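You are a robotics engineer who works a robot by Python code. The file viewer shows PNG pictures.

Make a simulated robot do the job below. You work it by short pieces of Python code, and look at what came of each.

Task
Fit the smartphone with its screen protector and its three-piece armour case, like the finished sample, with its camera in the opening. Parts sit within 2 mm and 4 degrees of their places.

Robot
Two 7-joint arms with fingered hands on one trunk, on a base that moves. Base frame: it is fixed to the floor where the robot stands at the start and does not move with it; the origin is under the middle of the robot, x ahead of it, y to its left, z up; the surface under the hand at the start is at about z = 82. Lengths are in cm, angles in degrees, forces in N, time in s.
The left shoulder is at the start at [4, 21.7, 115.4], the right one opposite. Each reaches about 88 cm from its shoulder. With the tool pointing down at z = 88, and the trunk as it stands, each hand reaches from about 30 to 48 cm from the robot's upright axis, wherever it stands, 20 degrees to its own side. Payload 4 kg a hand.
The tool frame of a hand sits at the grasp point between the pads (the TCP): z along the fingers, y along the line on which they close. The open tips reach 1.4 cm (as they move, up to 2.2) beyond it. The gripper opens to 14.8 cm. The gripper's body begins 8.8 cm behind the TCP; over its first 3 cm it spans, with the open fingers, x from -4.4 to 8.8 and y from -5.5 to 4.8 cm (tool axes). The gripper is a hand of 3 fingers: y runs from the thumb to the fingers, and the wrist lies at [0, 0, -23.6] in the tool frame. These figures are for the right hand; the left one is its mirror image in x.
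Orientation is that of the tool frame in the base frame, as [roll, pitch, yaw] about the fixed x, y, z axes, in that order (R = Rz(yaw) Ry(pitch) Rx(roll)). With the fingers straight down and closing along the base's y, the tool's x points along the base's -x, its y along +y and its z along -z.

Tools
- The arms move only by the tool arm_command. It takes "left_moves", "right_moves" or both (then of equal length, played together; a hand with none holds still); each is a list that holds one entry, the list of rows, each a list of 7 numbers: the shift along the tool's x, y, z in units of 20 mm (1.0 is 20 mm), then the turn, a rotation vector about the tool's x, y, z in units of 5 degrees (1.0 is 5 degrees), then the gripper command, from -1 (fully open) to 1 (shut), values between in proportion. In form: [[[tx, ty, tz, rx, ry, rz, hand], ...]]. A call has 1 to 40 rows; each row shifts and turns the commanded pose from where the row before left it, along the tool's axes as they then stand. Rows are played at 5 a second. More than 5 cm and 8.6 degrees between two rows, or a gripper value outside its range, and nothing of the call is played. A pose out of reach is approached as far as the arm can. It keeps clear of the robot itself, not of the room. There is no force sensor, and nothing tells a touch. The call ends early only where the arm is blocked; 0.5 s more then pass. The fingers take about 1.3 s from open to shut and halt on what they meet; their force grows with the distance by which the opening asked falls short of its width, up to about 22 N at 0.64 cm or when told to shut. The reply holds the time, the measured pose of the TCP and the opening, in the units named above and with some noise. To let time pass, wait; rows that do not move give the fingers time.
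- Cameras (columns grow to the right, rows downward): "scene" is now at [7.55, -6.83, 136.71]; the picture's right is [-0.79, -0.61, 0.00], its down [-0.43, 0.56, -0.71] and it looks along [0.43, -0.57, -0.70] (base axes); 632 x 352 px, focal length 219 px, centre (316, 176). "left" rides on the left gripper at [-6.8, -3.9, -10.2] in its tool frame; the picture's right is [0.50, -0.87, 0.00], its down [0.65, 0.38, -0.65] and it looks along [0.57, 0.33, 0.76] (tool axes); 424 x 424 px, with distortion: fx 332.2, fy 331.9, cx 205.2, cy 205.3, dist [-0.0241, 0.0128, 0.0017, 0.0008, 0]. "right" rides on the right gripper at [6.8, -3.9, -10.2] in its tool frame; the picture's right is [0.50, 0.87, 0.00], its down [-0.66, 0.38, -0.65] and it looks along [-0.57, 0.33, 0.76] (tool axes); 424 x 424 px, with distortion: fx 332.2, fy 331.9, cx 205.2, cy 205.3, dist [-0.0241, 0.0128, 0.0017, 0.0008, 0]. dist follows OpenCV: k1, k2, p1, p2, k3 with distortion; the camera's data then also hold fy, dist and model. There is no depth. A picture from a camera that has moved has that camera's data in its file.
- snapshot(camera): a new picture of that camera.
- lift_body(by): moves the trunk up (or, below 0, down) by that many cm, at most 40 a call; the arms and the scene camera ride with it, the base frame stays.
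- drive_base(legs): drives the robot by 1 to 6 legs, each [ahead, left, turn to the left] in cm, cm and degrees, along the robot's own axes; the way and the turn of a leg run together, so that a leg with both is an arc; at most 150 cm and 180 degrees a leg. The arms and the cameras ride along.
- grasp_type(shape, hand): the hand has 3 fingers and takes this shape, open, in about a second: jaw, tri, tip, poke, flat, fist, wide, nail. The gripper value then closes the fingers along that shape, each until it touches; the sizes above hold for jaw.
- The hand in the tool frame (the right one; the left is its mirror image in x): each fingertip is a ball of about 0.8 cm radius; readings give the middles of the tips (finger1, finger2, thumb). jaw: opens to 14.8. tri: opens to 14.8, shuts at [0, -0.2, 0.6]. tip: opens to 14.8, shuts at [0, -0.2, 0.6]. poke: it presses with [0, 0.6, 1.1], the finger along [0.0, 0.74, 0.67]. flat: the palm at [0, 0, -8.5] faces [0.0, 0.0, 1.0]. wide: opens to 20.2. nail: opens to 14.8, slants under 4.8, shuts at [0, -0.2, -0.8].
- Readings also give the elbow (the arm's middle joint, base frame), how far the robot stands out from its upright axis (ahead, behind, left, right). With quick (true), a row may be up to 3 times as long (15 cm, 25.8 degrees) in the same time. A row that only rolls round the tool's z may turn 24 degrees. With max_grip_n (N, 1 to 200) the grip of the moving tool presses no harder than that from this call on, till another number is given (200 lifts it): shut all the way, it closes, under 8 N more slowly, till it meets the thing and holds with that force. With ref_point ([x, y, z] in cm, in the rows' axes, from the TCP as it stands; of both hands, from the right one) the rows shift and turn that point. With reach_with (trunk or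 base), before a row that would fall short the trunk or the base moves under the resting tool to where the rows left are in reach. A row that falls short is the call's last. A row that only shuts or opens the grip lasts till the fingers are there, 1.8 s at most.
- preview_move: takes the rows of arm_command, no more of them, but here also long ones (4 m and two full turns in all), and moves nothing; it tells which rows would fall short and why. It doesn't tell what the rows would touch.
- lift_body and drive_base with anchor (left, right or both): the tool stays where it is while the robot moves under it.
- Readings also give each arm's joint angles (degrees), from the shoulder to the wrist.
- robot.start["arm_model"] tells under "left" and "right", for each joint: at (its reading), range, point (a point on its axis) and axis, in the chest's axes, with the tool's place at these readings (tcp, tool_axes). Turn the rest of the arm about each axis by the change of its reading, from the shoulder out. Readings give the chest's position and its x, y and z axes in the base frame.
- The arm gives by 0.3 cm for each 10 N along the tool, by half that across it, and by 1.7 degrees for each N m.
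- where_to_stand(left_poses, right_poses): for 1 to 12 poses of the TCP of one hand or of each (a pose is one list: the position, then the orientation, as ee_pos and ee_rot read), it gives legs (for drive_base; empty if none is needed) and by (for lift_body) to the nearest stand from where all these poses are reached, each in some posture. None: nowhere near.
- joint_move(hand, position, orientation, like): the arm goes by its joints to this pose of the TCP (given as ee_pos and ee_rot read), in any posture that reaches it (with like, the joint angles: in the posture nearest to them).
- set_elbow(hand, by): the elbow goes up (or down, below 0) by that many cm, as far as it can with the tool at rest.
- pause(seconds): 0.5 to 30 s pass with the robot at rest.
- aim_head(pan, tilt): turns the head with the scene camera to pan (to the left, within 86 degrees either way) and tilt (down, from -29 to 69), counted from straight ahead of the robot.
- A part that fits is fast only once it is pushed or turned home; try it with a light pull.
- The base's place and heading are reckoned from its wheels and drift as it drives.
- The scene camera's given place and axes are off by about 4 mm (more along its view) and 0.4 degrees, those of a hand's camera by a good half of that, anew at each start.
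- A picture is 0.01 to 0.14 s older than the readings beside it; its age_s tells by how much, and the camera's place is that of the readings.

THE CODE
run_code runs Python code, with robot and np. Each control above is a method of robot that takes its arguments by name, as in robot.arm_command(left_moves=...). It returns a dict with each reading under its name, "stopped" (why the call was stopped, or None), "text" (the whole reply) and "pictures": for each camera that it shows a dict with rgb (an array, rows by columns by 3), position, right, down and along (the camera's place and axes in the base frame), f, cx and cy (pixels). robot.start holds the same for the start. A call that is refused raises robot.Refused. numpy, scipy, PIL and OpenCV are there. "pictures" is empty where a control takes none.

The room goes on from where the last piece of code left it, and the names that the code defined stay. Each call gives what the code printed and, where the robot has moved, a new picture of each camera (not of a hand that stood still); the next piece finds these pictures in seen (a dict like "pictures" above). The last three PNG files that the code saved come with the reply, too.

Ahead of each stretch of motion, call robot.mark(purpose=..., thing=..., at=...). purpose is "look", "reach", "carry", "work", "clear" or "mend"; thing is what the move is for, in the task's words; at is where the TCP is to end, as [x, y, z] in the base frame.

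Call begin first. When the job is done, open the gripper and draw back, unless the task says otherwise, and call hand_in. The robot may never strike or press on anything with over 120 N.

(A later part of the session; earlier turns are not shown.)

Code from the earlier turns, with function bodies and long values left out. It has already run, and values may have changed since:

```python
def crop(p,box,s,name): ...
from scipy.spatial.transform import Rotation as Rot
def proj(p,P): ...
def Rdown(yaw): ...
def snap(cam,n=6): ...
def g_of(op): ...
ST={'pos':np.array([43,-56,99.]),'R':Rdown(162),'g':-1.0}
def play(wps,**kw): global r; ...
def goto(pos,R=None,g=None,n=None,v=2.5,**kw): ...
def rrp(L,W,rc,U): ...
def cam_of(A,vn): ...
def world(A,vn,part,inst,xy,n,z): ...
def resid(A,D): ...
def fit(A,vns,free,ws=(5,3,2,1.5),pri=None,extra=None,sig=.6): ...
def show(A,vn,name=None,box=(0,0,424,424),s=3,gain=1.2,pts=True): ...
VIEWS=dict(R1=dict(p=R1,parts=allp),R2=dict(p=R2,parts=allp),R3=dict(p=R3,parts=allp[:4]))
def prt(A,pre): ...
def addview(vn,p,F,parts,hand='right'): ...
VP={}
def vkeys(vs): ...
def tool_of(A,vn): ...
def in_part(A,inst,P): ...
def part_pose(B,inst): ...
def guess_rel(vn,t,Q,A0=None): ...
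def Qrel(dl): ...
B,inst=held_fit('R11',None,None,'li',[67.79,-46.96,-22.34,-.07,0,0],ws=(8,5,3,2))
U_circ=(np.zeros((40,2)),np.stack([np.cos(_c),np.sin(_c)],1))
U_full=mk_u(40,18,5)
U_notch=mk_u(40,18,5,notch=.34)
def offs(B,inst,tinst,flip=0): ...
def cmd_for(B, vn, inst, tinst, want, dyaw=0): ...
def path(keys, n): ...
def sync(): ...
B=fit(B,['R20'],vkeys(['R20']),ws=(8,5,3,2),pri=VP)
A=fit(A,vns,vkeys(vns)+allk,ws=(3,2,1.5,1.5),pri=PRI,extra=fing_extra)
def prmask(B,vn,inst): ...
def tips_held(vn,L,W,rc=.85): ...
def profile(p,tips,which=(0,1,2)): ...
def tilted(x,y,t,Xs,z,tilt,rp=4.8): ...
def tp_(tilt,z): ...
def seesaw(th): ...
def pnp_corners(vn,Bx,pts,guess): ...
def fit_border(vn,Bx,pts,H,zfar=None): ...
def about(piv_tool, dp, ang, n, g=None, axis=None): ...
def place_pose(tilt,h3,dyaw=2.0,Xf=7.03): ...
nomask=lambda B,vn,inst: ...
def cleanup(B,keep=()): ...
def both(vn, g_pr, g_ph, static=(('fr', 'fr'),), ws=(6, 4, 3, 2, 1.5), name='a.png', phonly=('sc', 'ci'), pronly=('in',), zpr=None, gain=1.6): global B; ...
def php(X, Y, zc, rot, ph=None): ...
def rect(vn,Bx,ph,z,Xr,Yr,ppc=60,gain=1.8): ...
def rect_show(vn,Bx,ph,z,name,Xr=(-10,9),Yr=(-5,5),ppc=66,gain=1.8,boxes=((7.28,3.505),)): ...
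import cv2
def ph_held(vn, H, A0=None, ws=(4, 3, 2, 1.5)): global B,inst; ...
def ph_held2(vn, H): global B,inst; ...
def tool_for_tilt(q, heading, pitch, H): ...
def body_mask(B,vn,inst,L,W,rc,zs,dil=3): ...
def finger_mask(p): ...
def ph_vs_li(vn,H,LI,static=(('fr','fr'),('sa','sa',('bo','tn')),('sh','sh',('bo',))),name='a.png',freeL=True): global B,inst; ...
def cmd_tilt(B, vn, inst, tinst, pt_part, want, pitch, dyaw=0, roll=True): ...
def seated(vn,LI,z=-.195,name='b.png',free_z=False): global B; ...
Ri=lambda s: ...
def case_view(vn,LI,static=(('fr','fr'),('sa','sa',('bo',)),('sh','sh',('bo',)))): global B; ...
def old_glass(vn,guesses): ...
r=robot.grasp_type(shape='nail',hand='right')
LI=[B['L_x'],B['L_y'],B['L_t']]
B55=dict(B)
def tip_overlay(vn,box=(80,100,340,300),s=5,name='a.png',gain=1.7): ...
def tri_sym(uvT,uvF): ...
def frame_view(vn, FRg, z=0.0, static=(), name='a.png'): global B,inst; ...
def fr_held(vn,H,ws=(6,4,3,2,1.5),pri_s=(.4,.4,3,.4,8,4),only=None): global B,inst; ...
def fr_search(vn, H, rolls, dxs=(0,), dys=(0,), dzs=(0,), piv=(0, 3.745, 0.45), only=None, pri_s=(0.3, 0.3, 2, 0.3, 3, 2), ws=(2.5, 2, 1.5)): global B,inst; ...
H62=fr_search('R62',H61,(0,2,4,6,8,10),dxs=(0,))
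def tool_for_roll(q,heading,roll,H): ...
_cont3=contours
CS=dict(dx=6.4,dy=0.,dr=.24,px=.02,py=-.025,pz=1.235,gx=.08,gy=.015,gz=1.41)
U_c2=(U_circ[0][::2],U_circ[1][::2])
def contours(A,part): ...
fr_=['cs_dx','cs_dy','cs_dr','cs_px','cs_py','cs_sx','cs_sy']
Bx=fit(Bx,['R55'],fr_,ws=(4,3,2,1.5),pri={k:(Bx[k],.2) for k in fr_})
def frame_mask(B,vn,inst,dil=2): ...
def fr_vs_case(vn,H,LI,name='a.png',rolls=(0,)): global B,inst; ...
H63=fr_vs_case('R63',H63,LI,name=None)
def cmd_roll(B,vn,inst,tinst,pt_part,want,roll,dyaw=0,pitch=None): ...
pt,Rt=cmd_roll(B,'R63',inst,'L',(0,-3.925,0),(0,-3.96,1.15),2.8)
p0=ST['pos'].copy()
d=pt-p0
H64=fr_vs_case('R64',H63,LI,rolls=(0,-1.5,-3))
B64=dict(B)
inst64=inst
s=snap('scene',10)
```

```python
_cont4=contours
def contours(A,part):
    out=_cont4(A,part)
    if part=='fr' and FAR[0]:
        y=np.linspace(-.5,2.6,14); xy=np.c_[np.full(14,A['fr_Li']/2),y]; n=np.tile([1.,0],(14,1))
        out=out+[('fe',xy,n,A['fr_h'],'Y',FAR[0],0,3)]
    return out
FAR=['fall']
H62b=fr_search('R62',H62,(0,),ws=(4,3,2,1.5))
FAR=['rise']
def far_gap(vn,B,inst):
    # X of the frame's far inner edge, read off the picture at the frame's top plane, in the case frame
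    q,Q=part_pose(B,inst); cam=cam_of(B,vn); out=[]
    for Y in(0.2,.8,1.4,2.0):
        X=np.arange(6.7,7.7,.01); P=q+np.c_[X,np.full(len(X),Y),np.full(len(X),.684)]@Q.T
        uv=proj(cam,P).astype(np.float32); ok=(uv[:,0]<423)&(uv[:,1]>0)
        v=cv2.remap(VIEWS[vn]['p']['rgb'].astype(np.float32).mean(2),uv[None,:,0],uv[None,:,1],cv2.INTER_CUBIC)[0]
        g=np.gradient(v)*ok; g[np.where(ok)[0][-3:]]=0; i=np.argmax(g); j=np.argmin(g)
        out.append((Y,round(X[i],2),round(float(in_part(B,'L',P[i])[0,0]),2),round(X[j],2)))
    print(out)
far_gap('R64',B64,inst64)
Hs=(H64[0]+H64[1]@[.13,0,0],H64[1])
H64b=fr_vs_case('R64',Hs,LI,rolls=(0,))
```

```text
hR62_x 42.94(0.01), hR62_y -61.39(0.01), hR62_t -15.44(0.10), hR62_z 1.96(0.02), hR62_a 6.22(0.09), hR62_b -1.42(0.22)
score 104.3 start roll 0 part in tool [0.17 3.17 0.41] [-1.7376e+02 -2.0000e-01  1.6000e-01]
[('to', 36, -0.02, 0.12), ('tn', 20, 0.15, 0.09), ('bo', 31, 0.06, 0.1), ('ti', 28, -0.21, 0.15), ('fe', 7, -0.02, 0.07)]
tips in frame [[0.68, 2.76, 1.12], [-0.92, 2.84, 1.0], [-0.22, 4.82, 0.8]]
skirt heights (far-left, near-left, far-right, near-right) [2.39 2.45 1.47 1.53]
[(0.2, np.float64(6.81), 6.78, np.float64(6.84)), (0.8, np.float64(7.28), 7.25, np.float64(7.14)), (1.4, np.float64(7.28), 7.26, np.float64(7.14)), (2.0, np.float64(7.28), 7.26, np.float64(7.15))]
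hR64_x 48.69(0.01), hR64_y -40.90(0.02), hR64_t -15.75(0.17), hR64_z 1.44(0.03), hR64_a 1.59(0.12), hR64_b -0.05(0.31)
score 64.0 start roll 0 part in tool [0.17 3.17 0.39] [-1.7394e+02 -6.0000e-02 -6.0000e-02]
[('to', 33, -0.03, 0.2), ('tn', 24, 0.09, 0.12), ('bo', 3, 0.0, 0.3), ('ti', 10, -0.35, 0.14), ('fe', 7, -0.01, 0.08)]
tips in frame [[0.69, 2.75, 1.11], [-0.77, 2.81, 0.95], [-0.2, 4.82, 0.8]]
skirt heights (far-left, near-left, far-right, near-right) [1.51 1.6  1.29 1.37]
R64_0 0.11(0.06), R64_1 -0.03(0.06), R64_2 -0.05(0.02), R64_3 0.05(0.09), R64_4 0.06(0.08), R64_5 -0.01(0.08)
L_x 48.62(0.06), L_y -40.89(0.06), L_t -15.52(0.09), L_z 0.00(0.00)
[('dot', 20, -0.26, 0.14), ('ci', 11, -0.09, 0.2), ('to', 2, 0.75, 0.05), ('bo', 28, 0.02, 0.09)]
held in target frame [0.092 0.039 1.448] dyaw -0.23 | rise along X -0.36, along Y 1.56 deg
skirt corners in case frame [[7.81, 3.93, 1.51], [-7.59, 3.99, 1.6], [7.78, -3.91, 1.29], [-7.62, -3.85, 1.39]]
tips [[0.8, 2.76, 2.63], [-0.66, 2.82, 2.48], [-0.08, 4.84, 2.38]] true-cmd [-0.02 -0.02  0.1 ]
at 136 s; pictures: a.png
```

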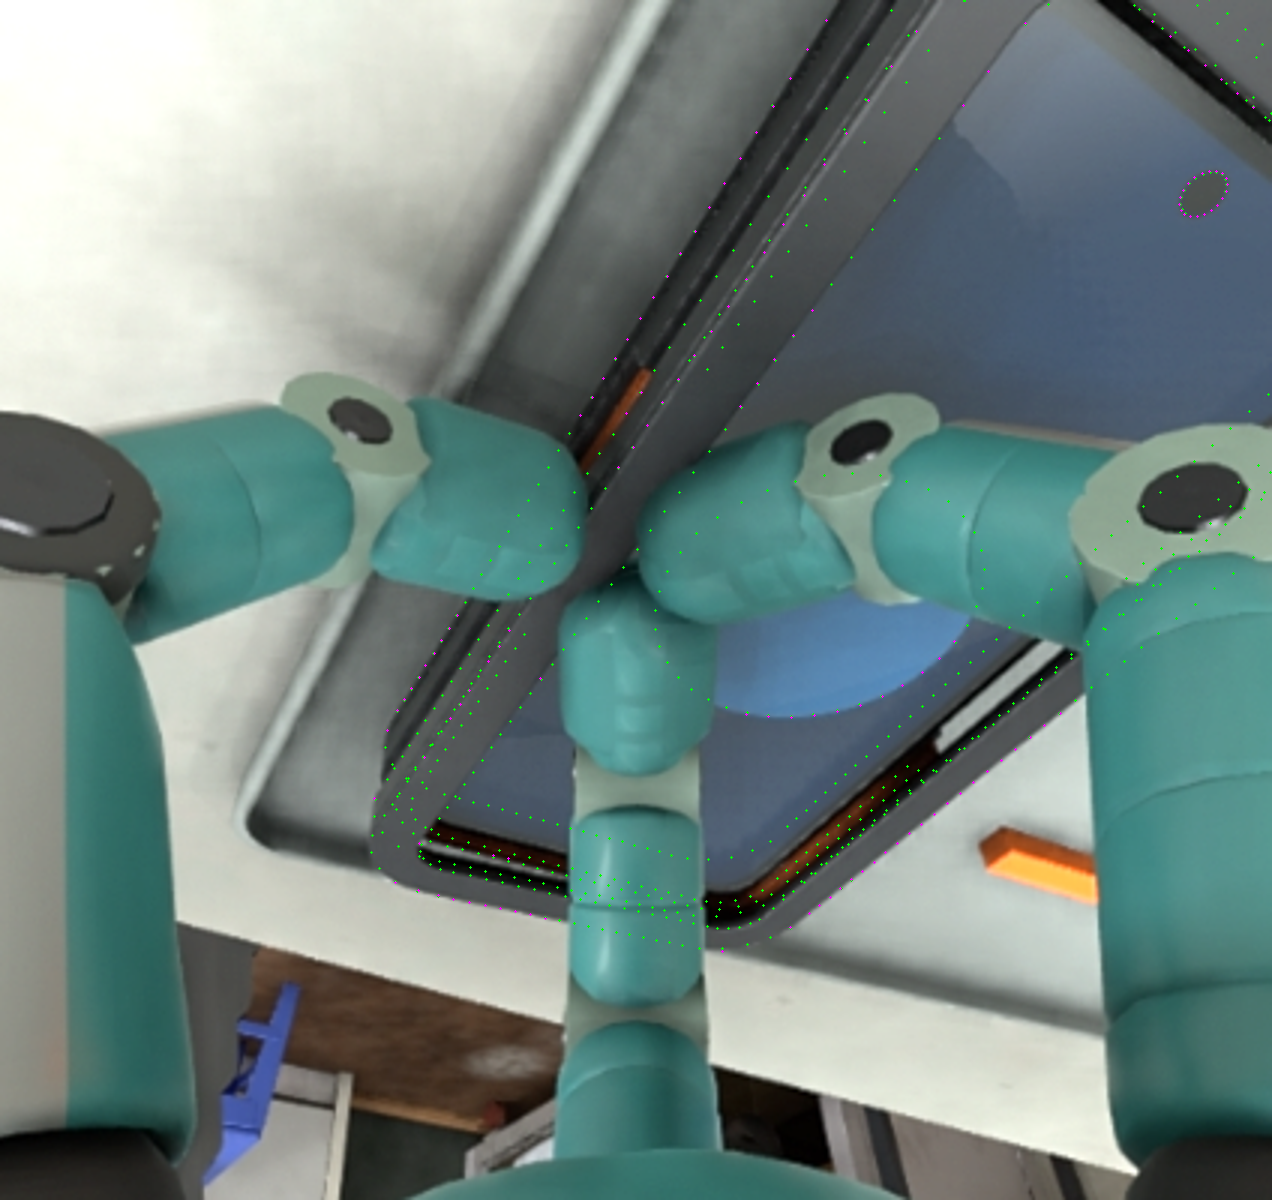

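```python
t=np.radians(B['L_t']); e1=np.array([np.cos(t),np.sin(t),0]); e2=np.array([-np.sin(t),np.cos(t),0])
p0=ST['pos'].copy(); Rs=ST['R'].copy()
q,Q=part_pose(B,inst); p,R=tool_of(B,'R64'); Z=Rot.from_euler('z',.2,degrees=True).as_matrix()
d=-e1*.11-e2*.06+(Z@(p-q)-(p-q))
play([(p0+d*.6+[0,0,.04],Z@Rs,1.),(p0+d+[0,0,.02],Z@Rs,1.),(p0+d+[0,0,-.06],Z@Rs,1.),(p0+d+[0,0,-.12],Z@Rs,1.)]); sync()
addview('R65',snap('right',8),r,[])
H65=fr_vs_case('R65',H64b,LI,rolls=(0,1,-1))
I=np.clip(VIEWS['R65']['p']['rgb'].astype(float)*3.0,0,255).astype(np.uint8); crop(I,(115,200,375,325),5,'b.png')
```

```text
stopped None | cmd [ 49.32 -37.76  83.79] [175.69   0.22 -15.31] | read [49.22, -37.88, 84.04] [175.4, 0.3, -15.3] open 0.98
  tips [[0.86, 0.55, -1.0], [-0.6, 0.48, -0.85], [-0.03, -1.54, -0.91]] q [89.3, 47.6, -106.8, 119.5, -128.0, 95.5, -30.4] chest z 116.37 t 136.7
R65 cam-tool [ 49.32 -37.79  84.  ] [175.56   0.31 -15.2 ] read [49.22, -37.88, 84.04] [175.4, 0.3, -15.3]
hR65_x 48.59(0.01), hR65_y -40.93(0.02), hR65_t -15.25(0.14), hR65_z 1.34(0.03), hR65_a 3.42(0.10), hR65_b -0.09(0.26)
score 84.2 start roll 1 part in tool [0.17 3.14 0.5 ] [-1.7215e+02 -5.1000e-01 -6.0000e-02]
[('to', 35, -0.01, 0.09), ('tn', 29, 0.09, 0.12), ('bo', 15, 0.0, 0.2), ('ti', 13, -0.33, 0.14), ('fe', 7, -0.0, 0.11)]
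tips in frame [[0.68, 2.77, 1.14], [-0.77, 2.82, 0.97], [-0.2, 4.83, 0.76]]
skirt heights (far-left, near-left, far-right, near-right) [1.49 1.68 1.01 1.2 ]
R65_0 -0.02(0.06), R65_1 -0.01(0.06), R65_2 0.04(0.02), R65_3 -0.05(0.08), R65_4 0.04(0.07), R65_5 -0.06(0.08)
L_x 48.62(0.06), L_y -40.90(0.06), L_t -15.52(0.09), L_z 0.00(0.00)
[('dot', 20, -0.26, 0.1), ('ci', 12, -0.3, 0.33), ('to', 8, 0.23, 0.18), ('bo', 27, 0.0, 0.06)]
held in target frame [-9.000e-03 -1.000e-03  1.367e+00] dyaw 0.29 | rise along X -0.85, along Y 3.35 deg
skirt corners in case frame [[7.67, 3.96, 1.48], [-7.73, 3.88, 1.71], [7.71, -3.88, 1.02], [-7.69, -3.96, 1.25]]
tips [[0.68, 2.7, 2.66], [-0.78, 2.75, 2.51], [-0.22, 4.77, 2.41]] true-cmd [-0.03 -0.03  0.26]
at 137 s; pictures: scene, a.png, b.png
```

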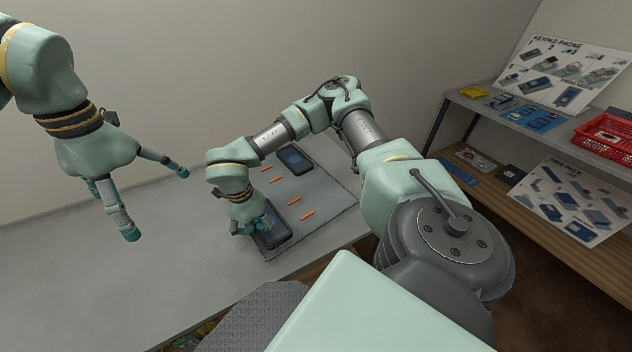

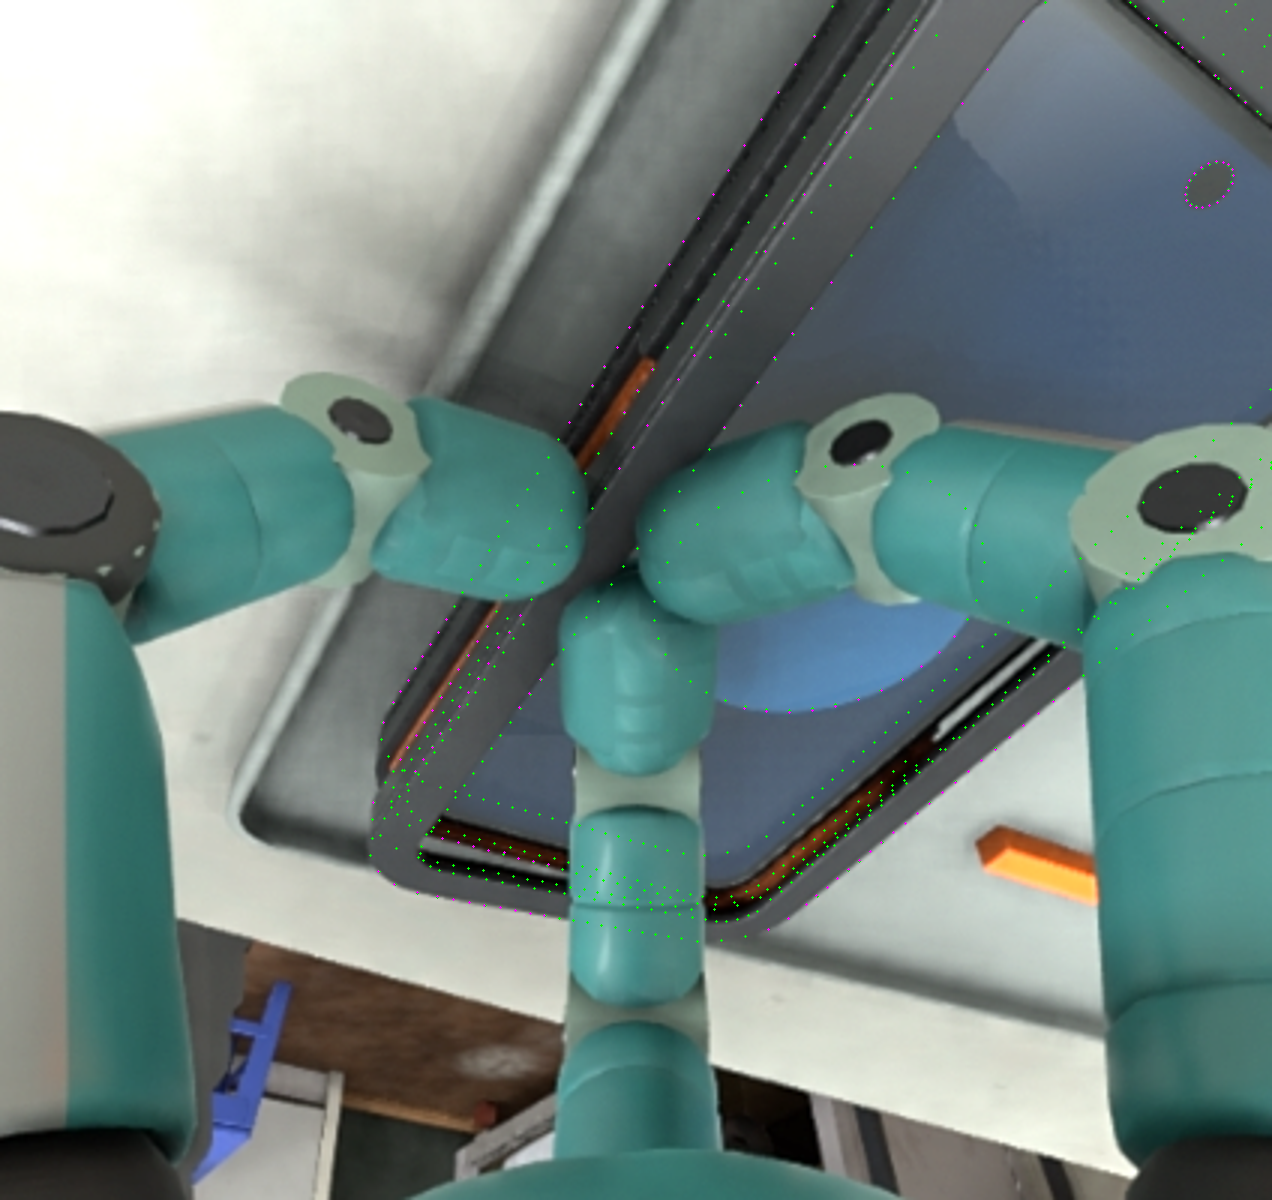

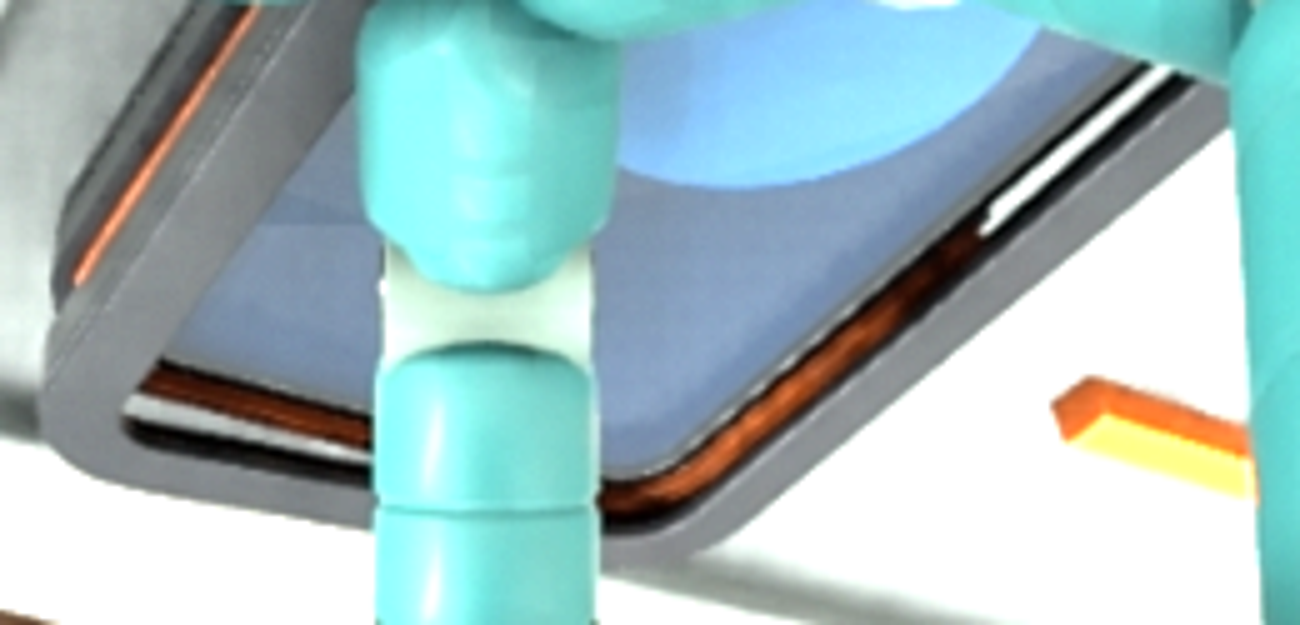

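```python
pt,Rt=cmd_roll(B,'R65',inst,'L',(0,3.925,0),(-.025,3.935,1.27),1.5,dyaw=.05)
print(pt-ST['pos'],Rot.from_matrix(Rt).as_euler('xyz',degrees=True))
goto(pt,Rt,n=4); sync()
addview('R66',snap('right',8),r,[])
H66=fr_vs_case('R66',H65,LI,rolls=(0,1,-1))
I=np.clip(VIEWS['R66']['p']['rgb'].astype(float)*3.0,0,255).astype(np.uint8); crop(I,(115,200,375,325),5,'b.png')
s=snap('scene',10); crop(np.clip(s['rgb']*1.8,0,255).astype(np.uint8),(225,185,305,260),14,'c.png')
```

```text
[ 0.00380682  0.01953555 -0.30440706] [173.84088874  -0.61929149 -15.55448577]
stopped None | cmd [ 49.32 -37.74  83.48] [173.84  -0.62 -15.55] | read [49.28, -37.77, 83.79] [173.9, -0.7, -15.8] open 0.97
  tips [[0.86, 0.55, -1.0], [-0.6, 0.48, -0.85], [-0.03, -1.54, -0.91]] q [89.4, 46.3, -107.7, 119.7, -129.8, 96.7, -28.5] chest z 116.37 t 138.0
R66 cam-tool [ 49.33 -37.71  83.74] [173.89  -0.58 -15.71] read [49.28, -37.77, 83.79] [173.9, -0.7, -15.8]
hR66_x 48.56(0.12), hR66_y -40.84(0.03), hR66_t -15.38(0.17), hR66_z 1.14(0.06), hR66_a 1.95(0.40), hR66_b -0.77(0.27)
score 58.8 start roll 1 part in tool [0.13 3.14 0.55] [-171.8    -0.37   -0.41]
[('to', 26, -0.01, 0.07), ('tn', 30, 0.1, 0.11), ('bo', 4, -0.48, 0.62), ('ti', 12, -0.33, 0.12)]
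tips in frame [[0.74, 2.78, 1.17], [-0.72, 2.84, 1.0], [-0.13, 4.84, 0.78]]
skirt heights (far-left, near-left, far-right, near-right) [1.31 1.26 1.01 0.96]
R66_0 -0.02(0.06), R66_1 -0.02(0.06), R66_2 -0.05(0.02), R66_3 0.00(0.09), R66_4 -0.11(0.08), R66_5 -0.06(0.08)
L_x 48.65(0.06), L_y -40.86(0.06), L_t -15.50(0.09), L_z 0.00(0.00)
[('dot', 20, -0.23, 0.13), ('ci', 12, -0.12, 0.21), ('bo', 28, 0.03, 0.08)]
held in target frame [-0.079  0.018  1.052] dyaw 0.09 | rise along X 0.27, along Y 2.11 deg
skirt corners in case frame [[7.61, 3.95, 1.23], [-7.79, 3.93, 1.16], [7.63, -3.89, 0.94], [-7.77, -3.92, 0.87]]
tips [[0.65, 2.75, 2.33], [-0.81, 2.81, 2.15], [-0.22, 4.83, 2.01]] true-cmd [-0.    0.02  0.2 ]
at 138 s; pictures: scene, a.png, b.png, c.png
```

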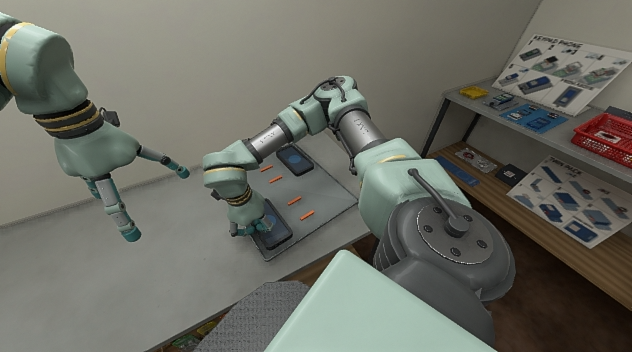

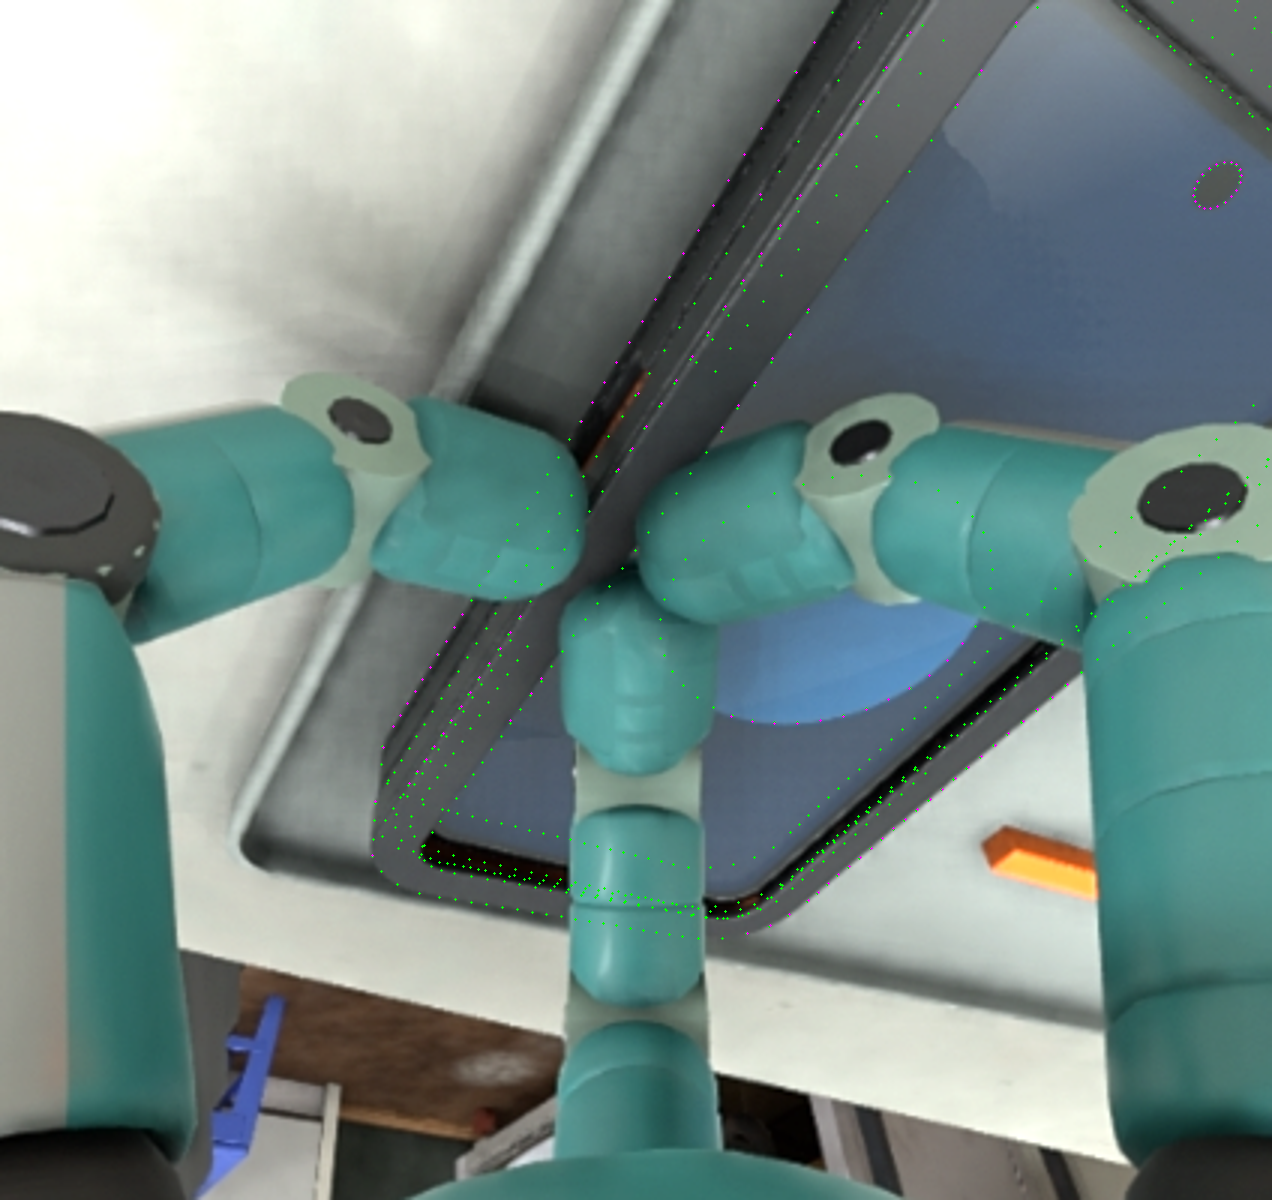

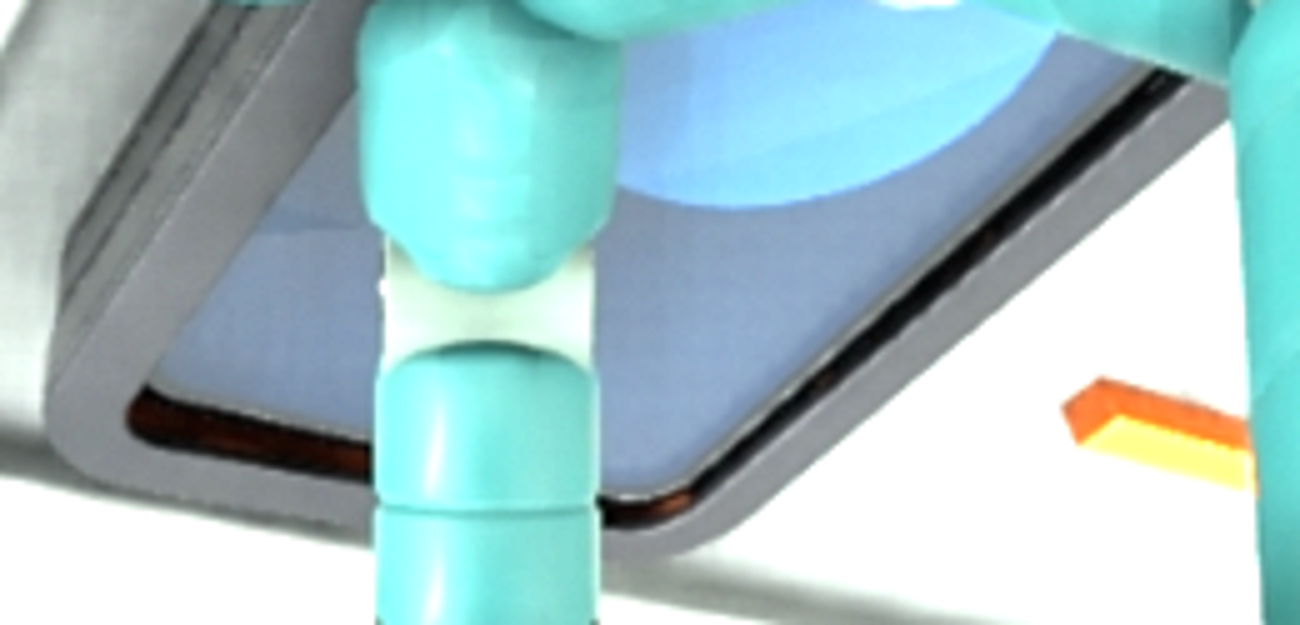

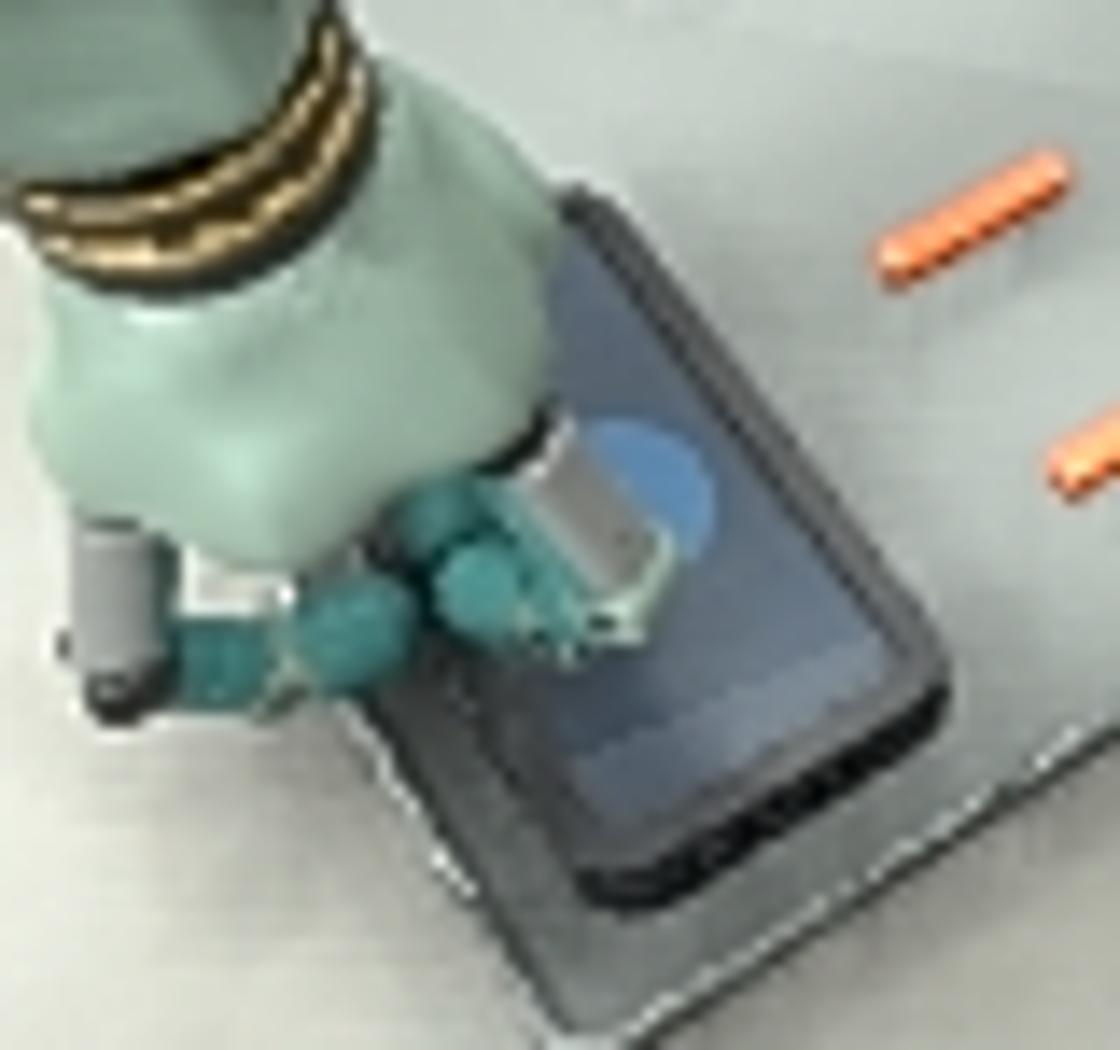

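```python
LI=[B['L_x'],B['L_y'],B['L_t']]
p0=ST['pos'].copy(); Rs=ST['R'].copy()
robot.mark(purpose='clear',thing='front frame',at=(p0+[0,0,1.5]).tolist())
play([(p0,Rs,g_of(1.7)),(p0+[0,0,.03],Rs,g_of(2.5)),(p0+[0,0,.1],Rs,g_of(3.1)),(p0+[0,0,.2],Rs,g_of(3.1)),(p0+[0,0,.7],Rs,g_of(3.1))],max_grip_n=200); sync()
addview('R67',snap('right',8),r,[])
Bx=dict(A)
for k in vkeys(['R67']): Bx.setdefault(k,VP[k][0])
p,R=tool_of(Bx,'R67'); Hh=(R.T@(np.array([LI[0],LI[1],A['zt']+.92])-p),R.T@Rot.from_euler('z',LI[2],degrees=True).as_matrix())
H67=fr_vs_case('R67',Hh,LI,rolls=(0,1))
```

```text
stopped None | cmd [ 49.32 -37.74  84.18] [173.84  -0.62 -15.55] | read [49.29, -37.85, 84.32] [173.9, -0.7, -15.8] open 3.19
  tips [[2.04, 1.19, -0.74], [-2.13, 1.24, -0.78], [0.04, -2.33, -0.86]] q [90.2, 46.6, -107.5, 120.2, -129.3, 97.3, -28.8] chest z 116.37 t 140.2
R67 cam-tool [ 49.26 -37.76  84.33] [173.98  -0.6  -15.76] read [49.29, -37.85, 84.32] [173.9, -0.7, -15.8]
hR67_x 48.59(0.01), hR67_y -40.89(0.02), hR67_t -15.43(0.13), hR67_z 0.93(0.03), hR67_a 0.29(0.16), hR67_b -0.02(0.25)
score 84.1 start roll 0 part in tool [0.17 3.04 1.3 ] [-173.64   -0.66   -0.42]
[('to', 30, -0.01, 0.09), ('tn', 39, 0.1, 0.13), ('bo', 1, -1.1, 0.0), ('ti', 26, -0.18, 0.22), ('fe', 5, -0.02, 0.1)]
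tips in frame [[1.86, 2.05, 1.85], [-2.31, 2.03, 1.84], [-0.12, 5.57, 1.55]]
skirt heights (far-left, near-left, far-right, near-right) [0.95 0.96 0.9  0.92]
R67_0 0.01(0.06), R67_1 -0.04(0.06), R67_2 -0.02(0.02), R67_3 -0.06(0.09), R67_4 -0.07(0.08), R67_5 -0.03(0.08)
L_x 48.64(0.06), L_y -40.86(0.06), L_t -15.47(0.09), L_z 0.00(0.00)
[('dot', 20, -0.25, 0.23), ('ci', 23, -0.13, 0.22), ('bo', 31, 0.08, 0.13)]
held in target frame [-0.034 -0.041  0.903] dyaw 0.03 | rise along X -0.02, along Y 0.30 deg
skirt corners in case frame [[7.66, 3.89, 0.92], [-7.74, 3.88, 0.93], [7.67, -3.96, 0.88], [-7.73, -3.97, 0.89]]
tips [[1.83, 2.0, 2.76], [-2.34, 1.98, 2.76], [-0.15, 5.53, 2.48]] true-cmd [-0.04 -0.06  0.11]
at 140 s; pictures: scene, right, a.png
```

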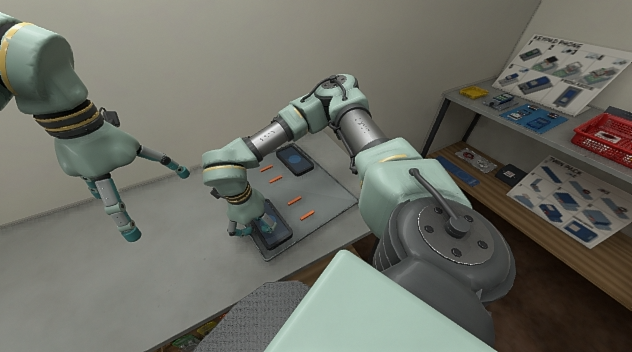

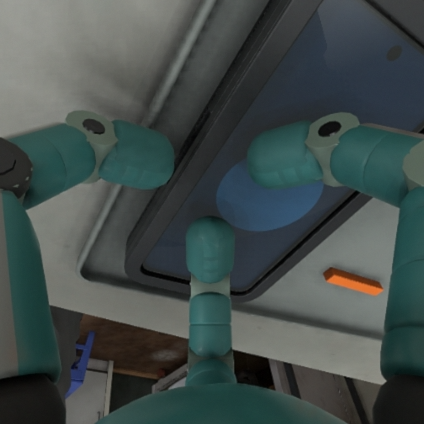

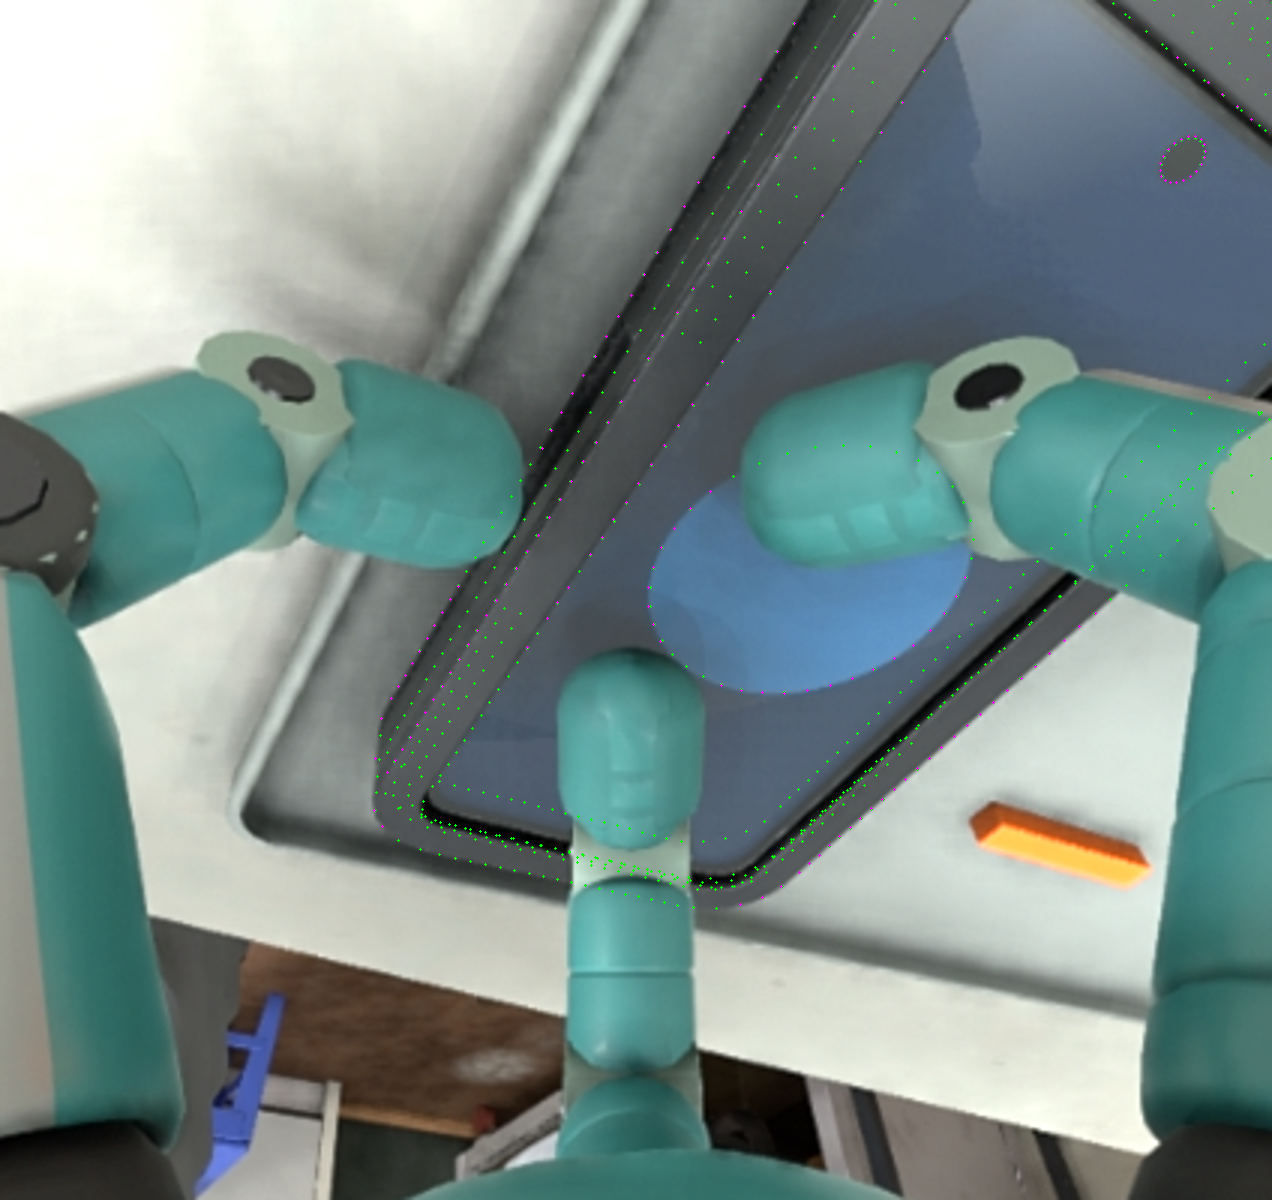

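```python
FRs=[B[inst+'_x'],B[inst+'_y'],B[inst+'_t']]
t=np.radians(FRs[2]); e1=np.array([np.cos(t),np.sin(t),0]); e2=np.array([-np.sin(t),np.cos(t),0])
p0=ST['pos'].copy(); Rs=ST['R'].copy(); Rl=Rdown(FRs[2]); g0=ST['g']; gF=g_of(8.1)
pc=np.array([FRs[0]+.04,FRs[1]+.04,0.])-e2*1.25; zc=A['zt']+1.59+1.48-.13
robot.mark(purpose='work',thing='front frame, pressed home',at=(pc+[0,0,zc]).tolist())
rv=Rot.from_matrix(Rs.T@Rl).as_rotvec(); Ri=lambda s:Rs@Rot.from_rotvec(rv*s).as_matrix()
top=pc+[0,0,zc+1.1]; W=[]
for s,h,gg in ((.04,.8,0),(.17,1.55,.1),(.38,2.1,.35),(.62,2.35,.65),(.84,2.4,.9),(.97,2.3,1)):
    W.append((np.r_[(p0+(top-p0)*s)[:2],p0[2]+h],Ri(s),g0+(gF-g0)*gg))
W+=[(pc+[0,0,zc+.75],Rl,gF),(pc+[0,0,zc+.35],Rl,gF)]
play(W); sync()
addview('R68',snap('right',8),r,[])
def seat_view(vn,FRs,z=.91,name='a.png'):
    Bx=dict(A)
    for k in vkeys([vn]): Bx.setdefault(k,VP[k][0])
    p,R=tool_of(Bx,vn); Hh=(R.T@(np.array([FRs[0],FRs[1],A['zt']+z])-p),R.T@Rot.from_euler('z',FRs[2],degrees=True).as_matrix())
    return fr_vs_case(vn,Hh,LI,rolls=(0,),name=name)
H68=seat_view('R68',FRs)
```

```text
stopped None | cmd [ 48.31 -42.06  85.71] [180.     0.   -15.44] | read [48.34, -42.0, 85.9] [-180.0, -0.2, -15.4] open 8.05
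  tips [[4.18, 2.4, 0.59], [-4.25, 2.39, 0.57], [0.03, -4.76, 0.62]] q [91.2, 58.2, -105.6, 122.8, -125.5, 92.7, -36.9] chest z 116.37 t 142.6
R68 cam-tool [ 48.22 -42.11  85.8 ] [ 1.7997e+02 -1.0000e-01 -1.5370e+01] read [48.34, -42.0, 85.9] [-180.0, -0.2, -15.4]
hR68_x 48.61(0.03), hR68_y -40.88(0.01), hR68_t -15.59(0.10), hR68_z 0.87(0.02), hR68_a 0.35(0.31), hR68_b -0.05(0.25)
score 42.4 start roll 0 part in tool [-0.   -1.22  2.56] [-179.64   -0.19    0.2 ]
[('to', 48, 0.0, 0.16)]
tips in frame [[4.19, -3.6, 2.0], [-4.24, -3.62, 2.0], [0.01, 3.55, 1.91]]
skirt heights (far-left, near-left, far-right, near-right) [0.89 0.9  0.84 0.85]
R68_0 0.06(0.06), R68_1 0.04(0.06), R68_2 0.07(0.03), R68_3 -0.01(0.09), R68_4 -0.07(0.09), R68_5 -0.01(0.09)
L_x 48.63(0.06), L_y -40.84(0.06), L_t -15.50(0.15), L_z 0.00(0.00)
[('ci', 35, -0.0, 0.17)]
held in target frame [ 0.006 -0.046  0.885] dyaw -0.09 | rise along X -0.03, along Y 0.34 deg
skirt corners in case frame [[7.71, 3.87, 0.9], [-7.69, 3.89, 0.91], [7.7, -3.98, 0.86], [-7.7, -3.96, 0.87]]
tips [[4.19, -3.66, 2.87], [-4.24, -3.67, 2.86], [0.02, 3.49, 2.82]] true-cmd [-0.01 -0.01  0.15]
at 143 s; pictures: scene, right, a.png
```

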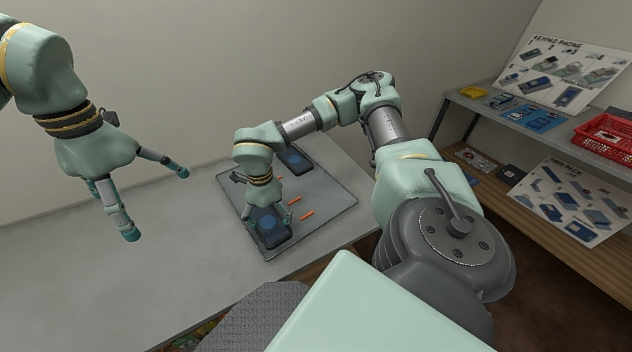

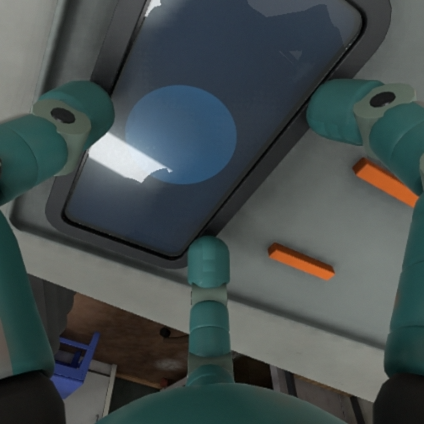

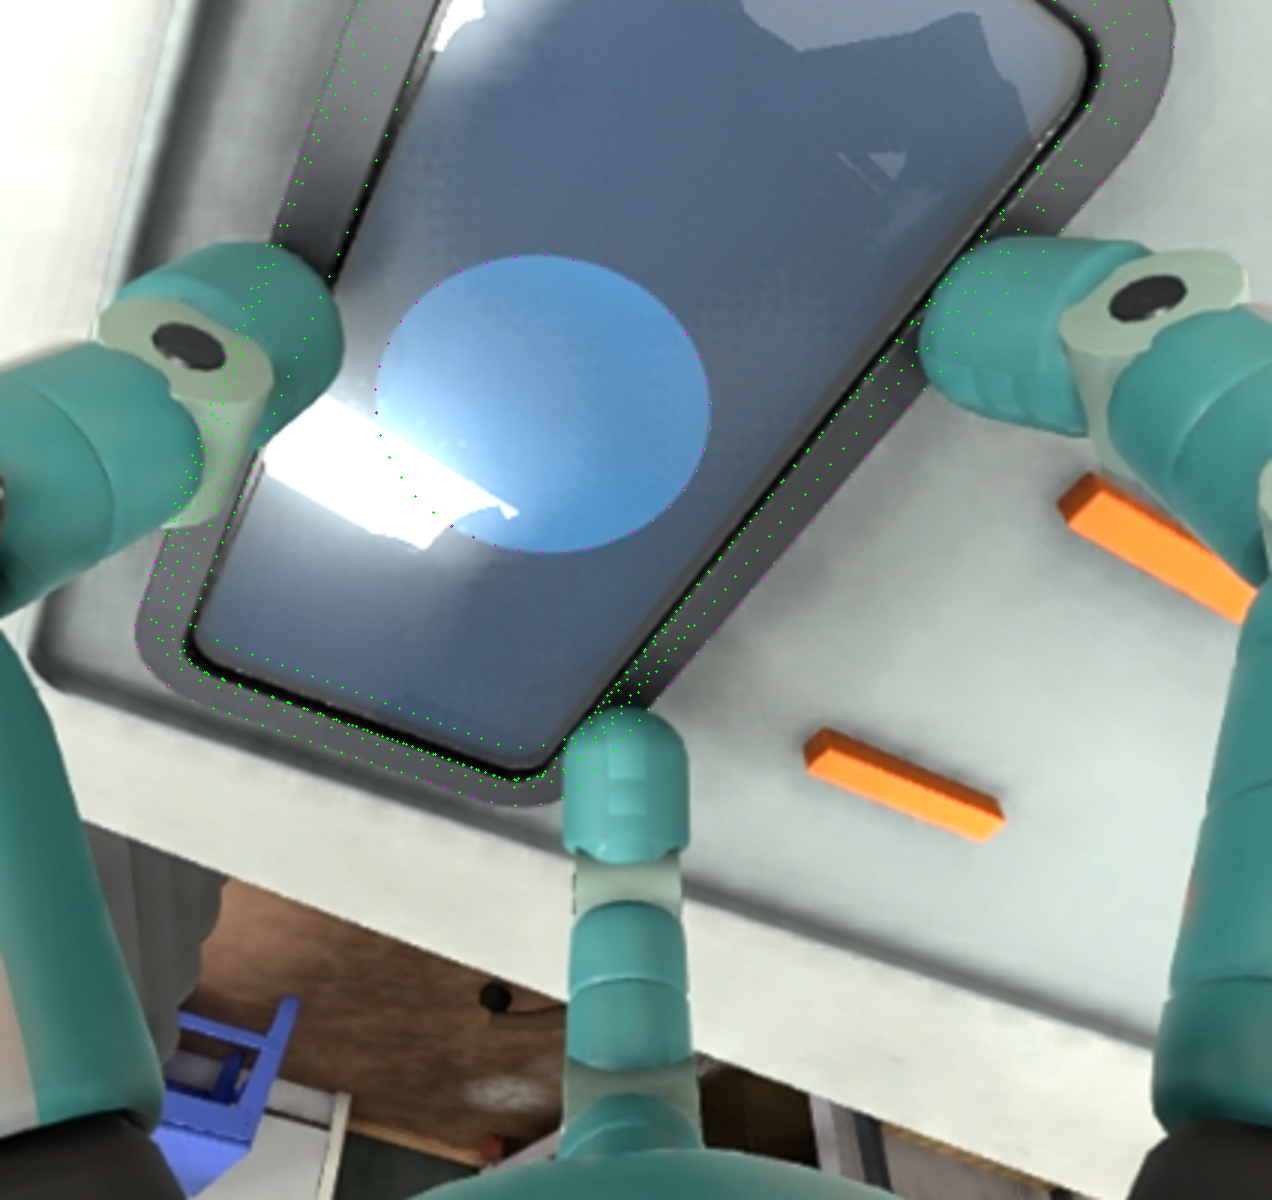

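```python
p0=ST['pos'].copy()
play([(p0-[0,0,h],Rl,gF) for h in(.25,.5,.75,1.0,1.25,1.42,1.42,1.42)]); sync()
addview('R69',snap('right',8),r,[])
H69=seat_view('R69',FRs,z=.89)
```

```text
stopped None | cmd [ 48.31 -42.06  84.29] [180.     0.   -15.44] | read [48.38, -41.89, 85.56] [179.5, 0.0, -15.5] open 8.05
  tips [[4.19, 2.56, 0.62], [-4.24, 2.57, 0.61], [0.03, -4.76, 0.62]] q [90.6, 57.6, -105.6, 121.8, -125.6, 92.5, -36.9] chest z 116.52 t 144.8
R69 cam-tool [ 48.26 -41.95  85.5 ] [ 1.7948e+02 -5.0000e-02 -1.5530e+01] read [48.38, -41.89, 85.56] [179.5, 0.0, -15.5]
hR69_x 48.57(0.02), hR69_y -40.87(0.01), hR69_t -15.54(0.10), hR69_z 0.90(0.02), hR69_a 0.31(0.31), hR69_b -0.12(0.26)
score 38.3 start roll 0 part in tool [-0.04 -1.09  2.2 ] [-1.7916e+02  1.0000e-02  2.0000e-02]
[('to', 45, -0.01, 0.21)]
tips in frame [[4.23, -3.63, 1.63], [-4.2, -3.64, 1.64], [0.07, 3.69, 1.52]]
skirt heights (far-left, near-left, far-right, near-right) [0.93 0.92 0.88 0.88]
R69_0 0.08(0.06), R69_1 0.02(0.06), R69_2 0.03(0.03), R69_3 0.00(0.09), R69_4 0.00(0.09), R69_5 0.02(0.09)
L_x 48.62(0.06), L_y -40.84(0.06), L_t -15.50(0.15), L_z 0.00(0.00)
[('ci', 35, -0.03, 0.24)]
held in target frame [-0.018 -0.049  0.907] dyaw -0.04 | rise along X 0.05, along Y 0.32 deg
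skirt corners in case frame [[7.68, 3.87, 0.94], [-7.72, 3.88, 0.92], [7.68, -3.98, 0.89], [-7.72, -3.97, 0.88]]
tips [[4.21, -3.69, 2.52], [-4.22, -3.7, 2.52], [0.05, 3.63, 2.45]] true-cmd [0.03 0.13 1.24]
at 145 s; pictures: scene, right, a.png
```

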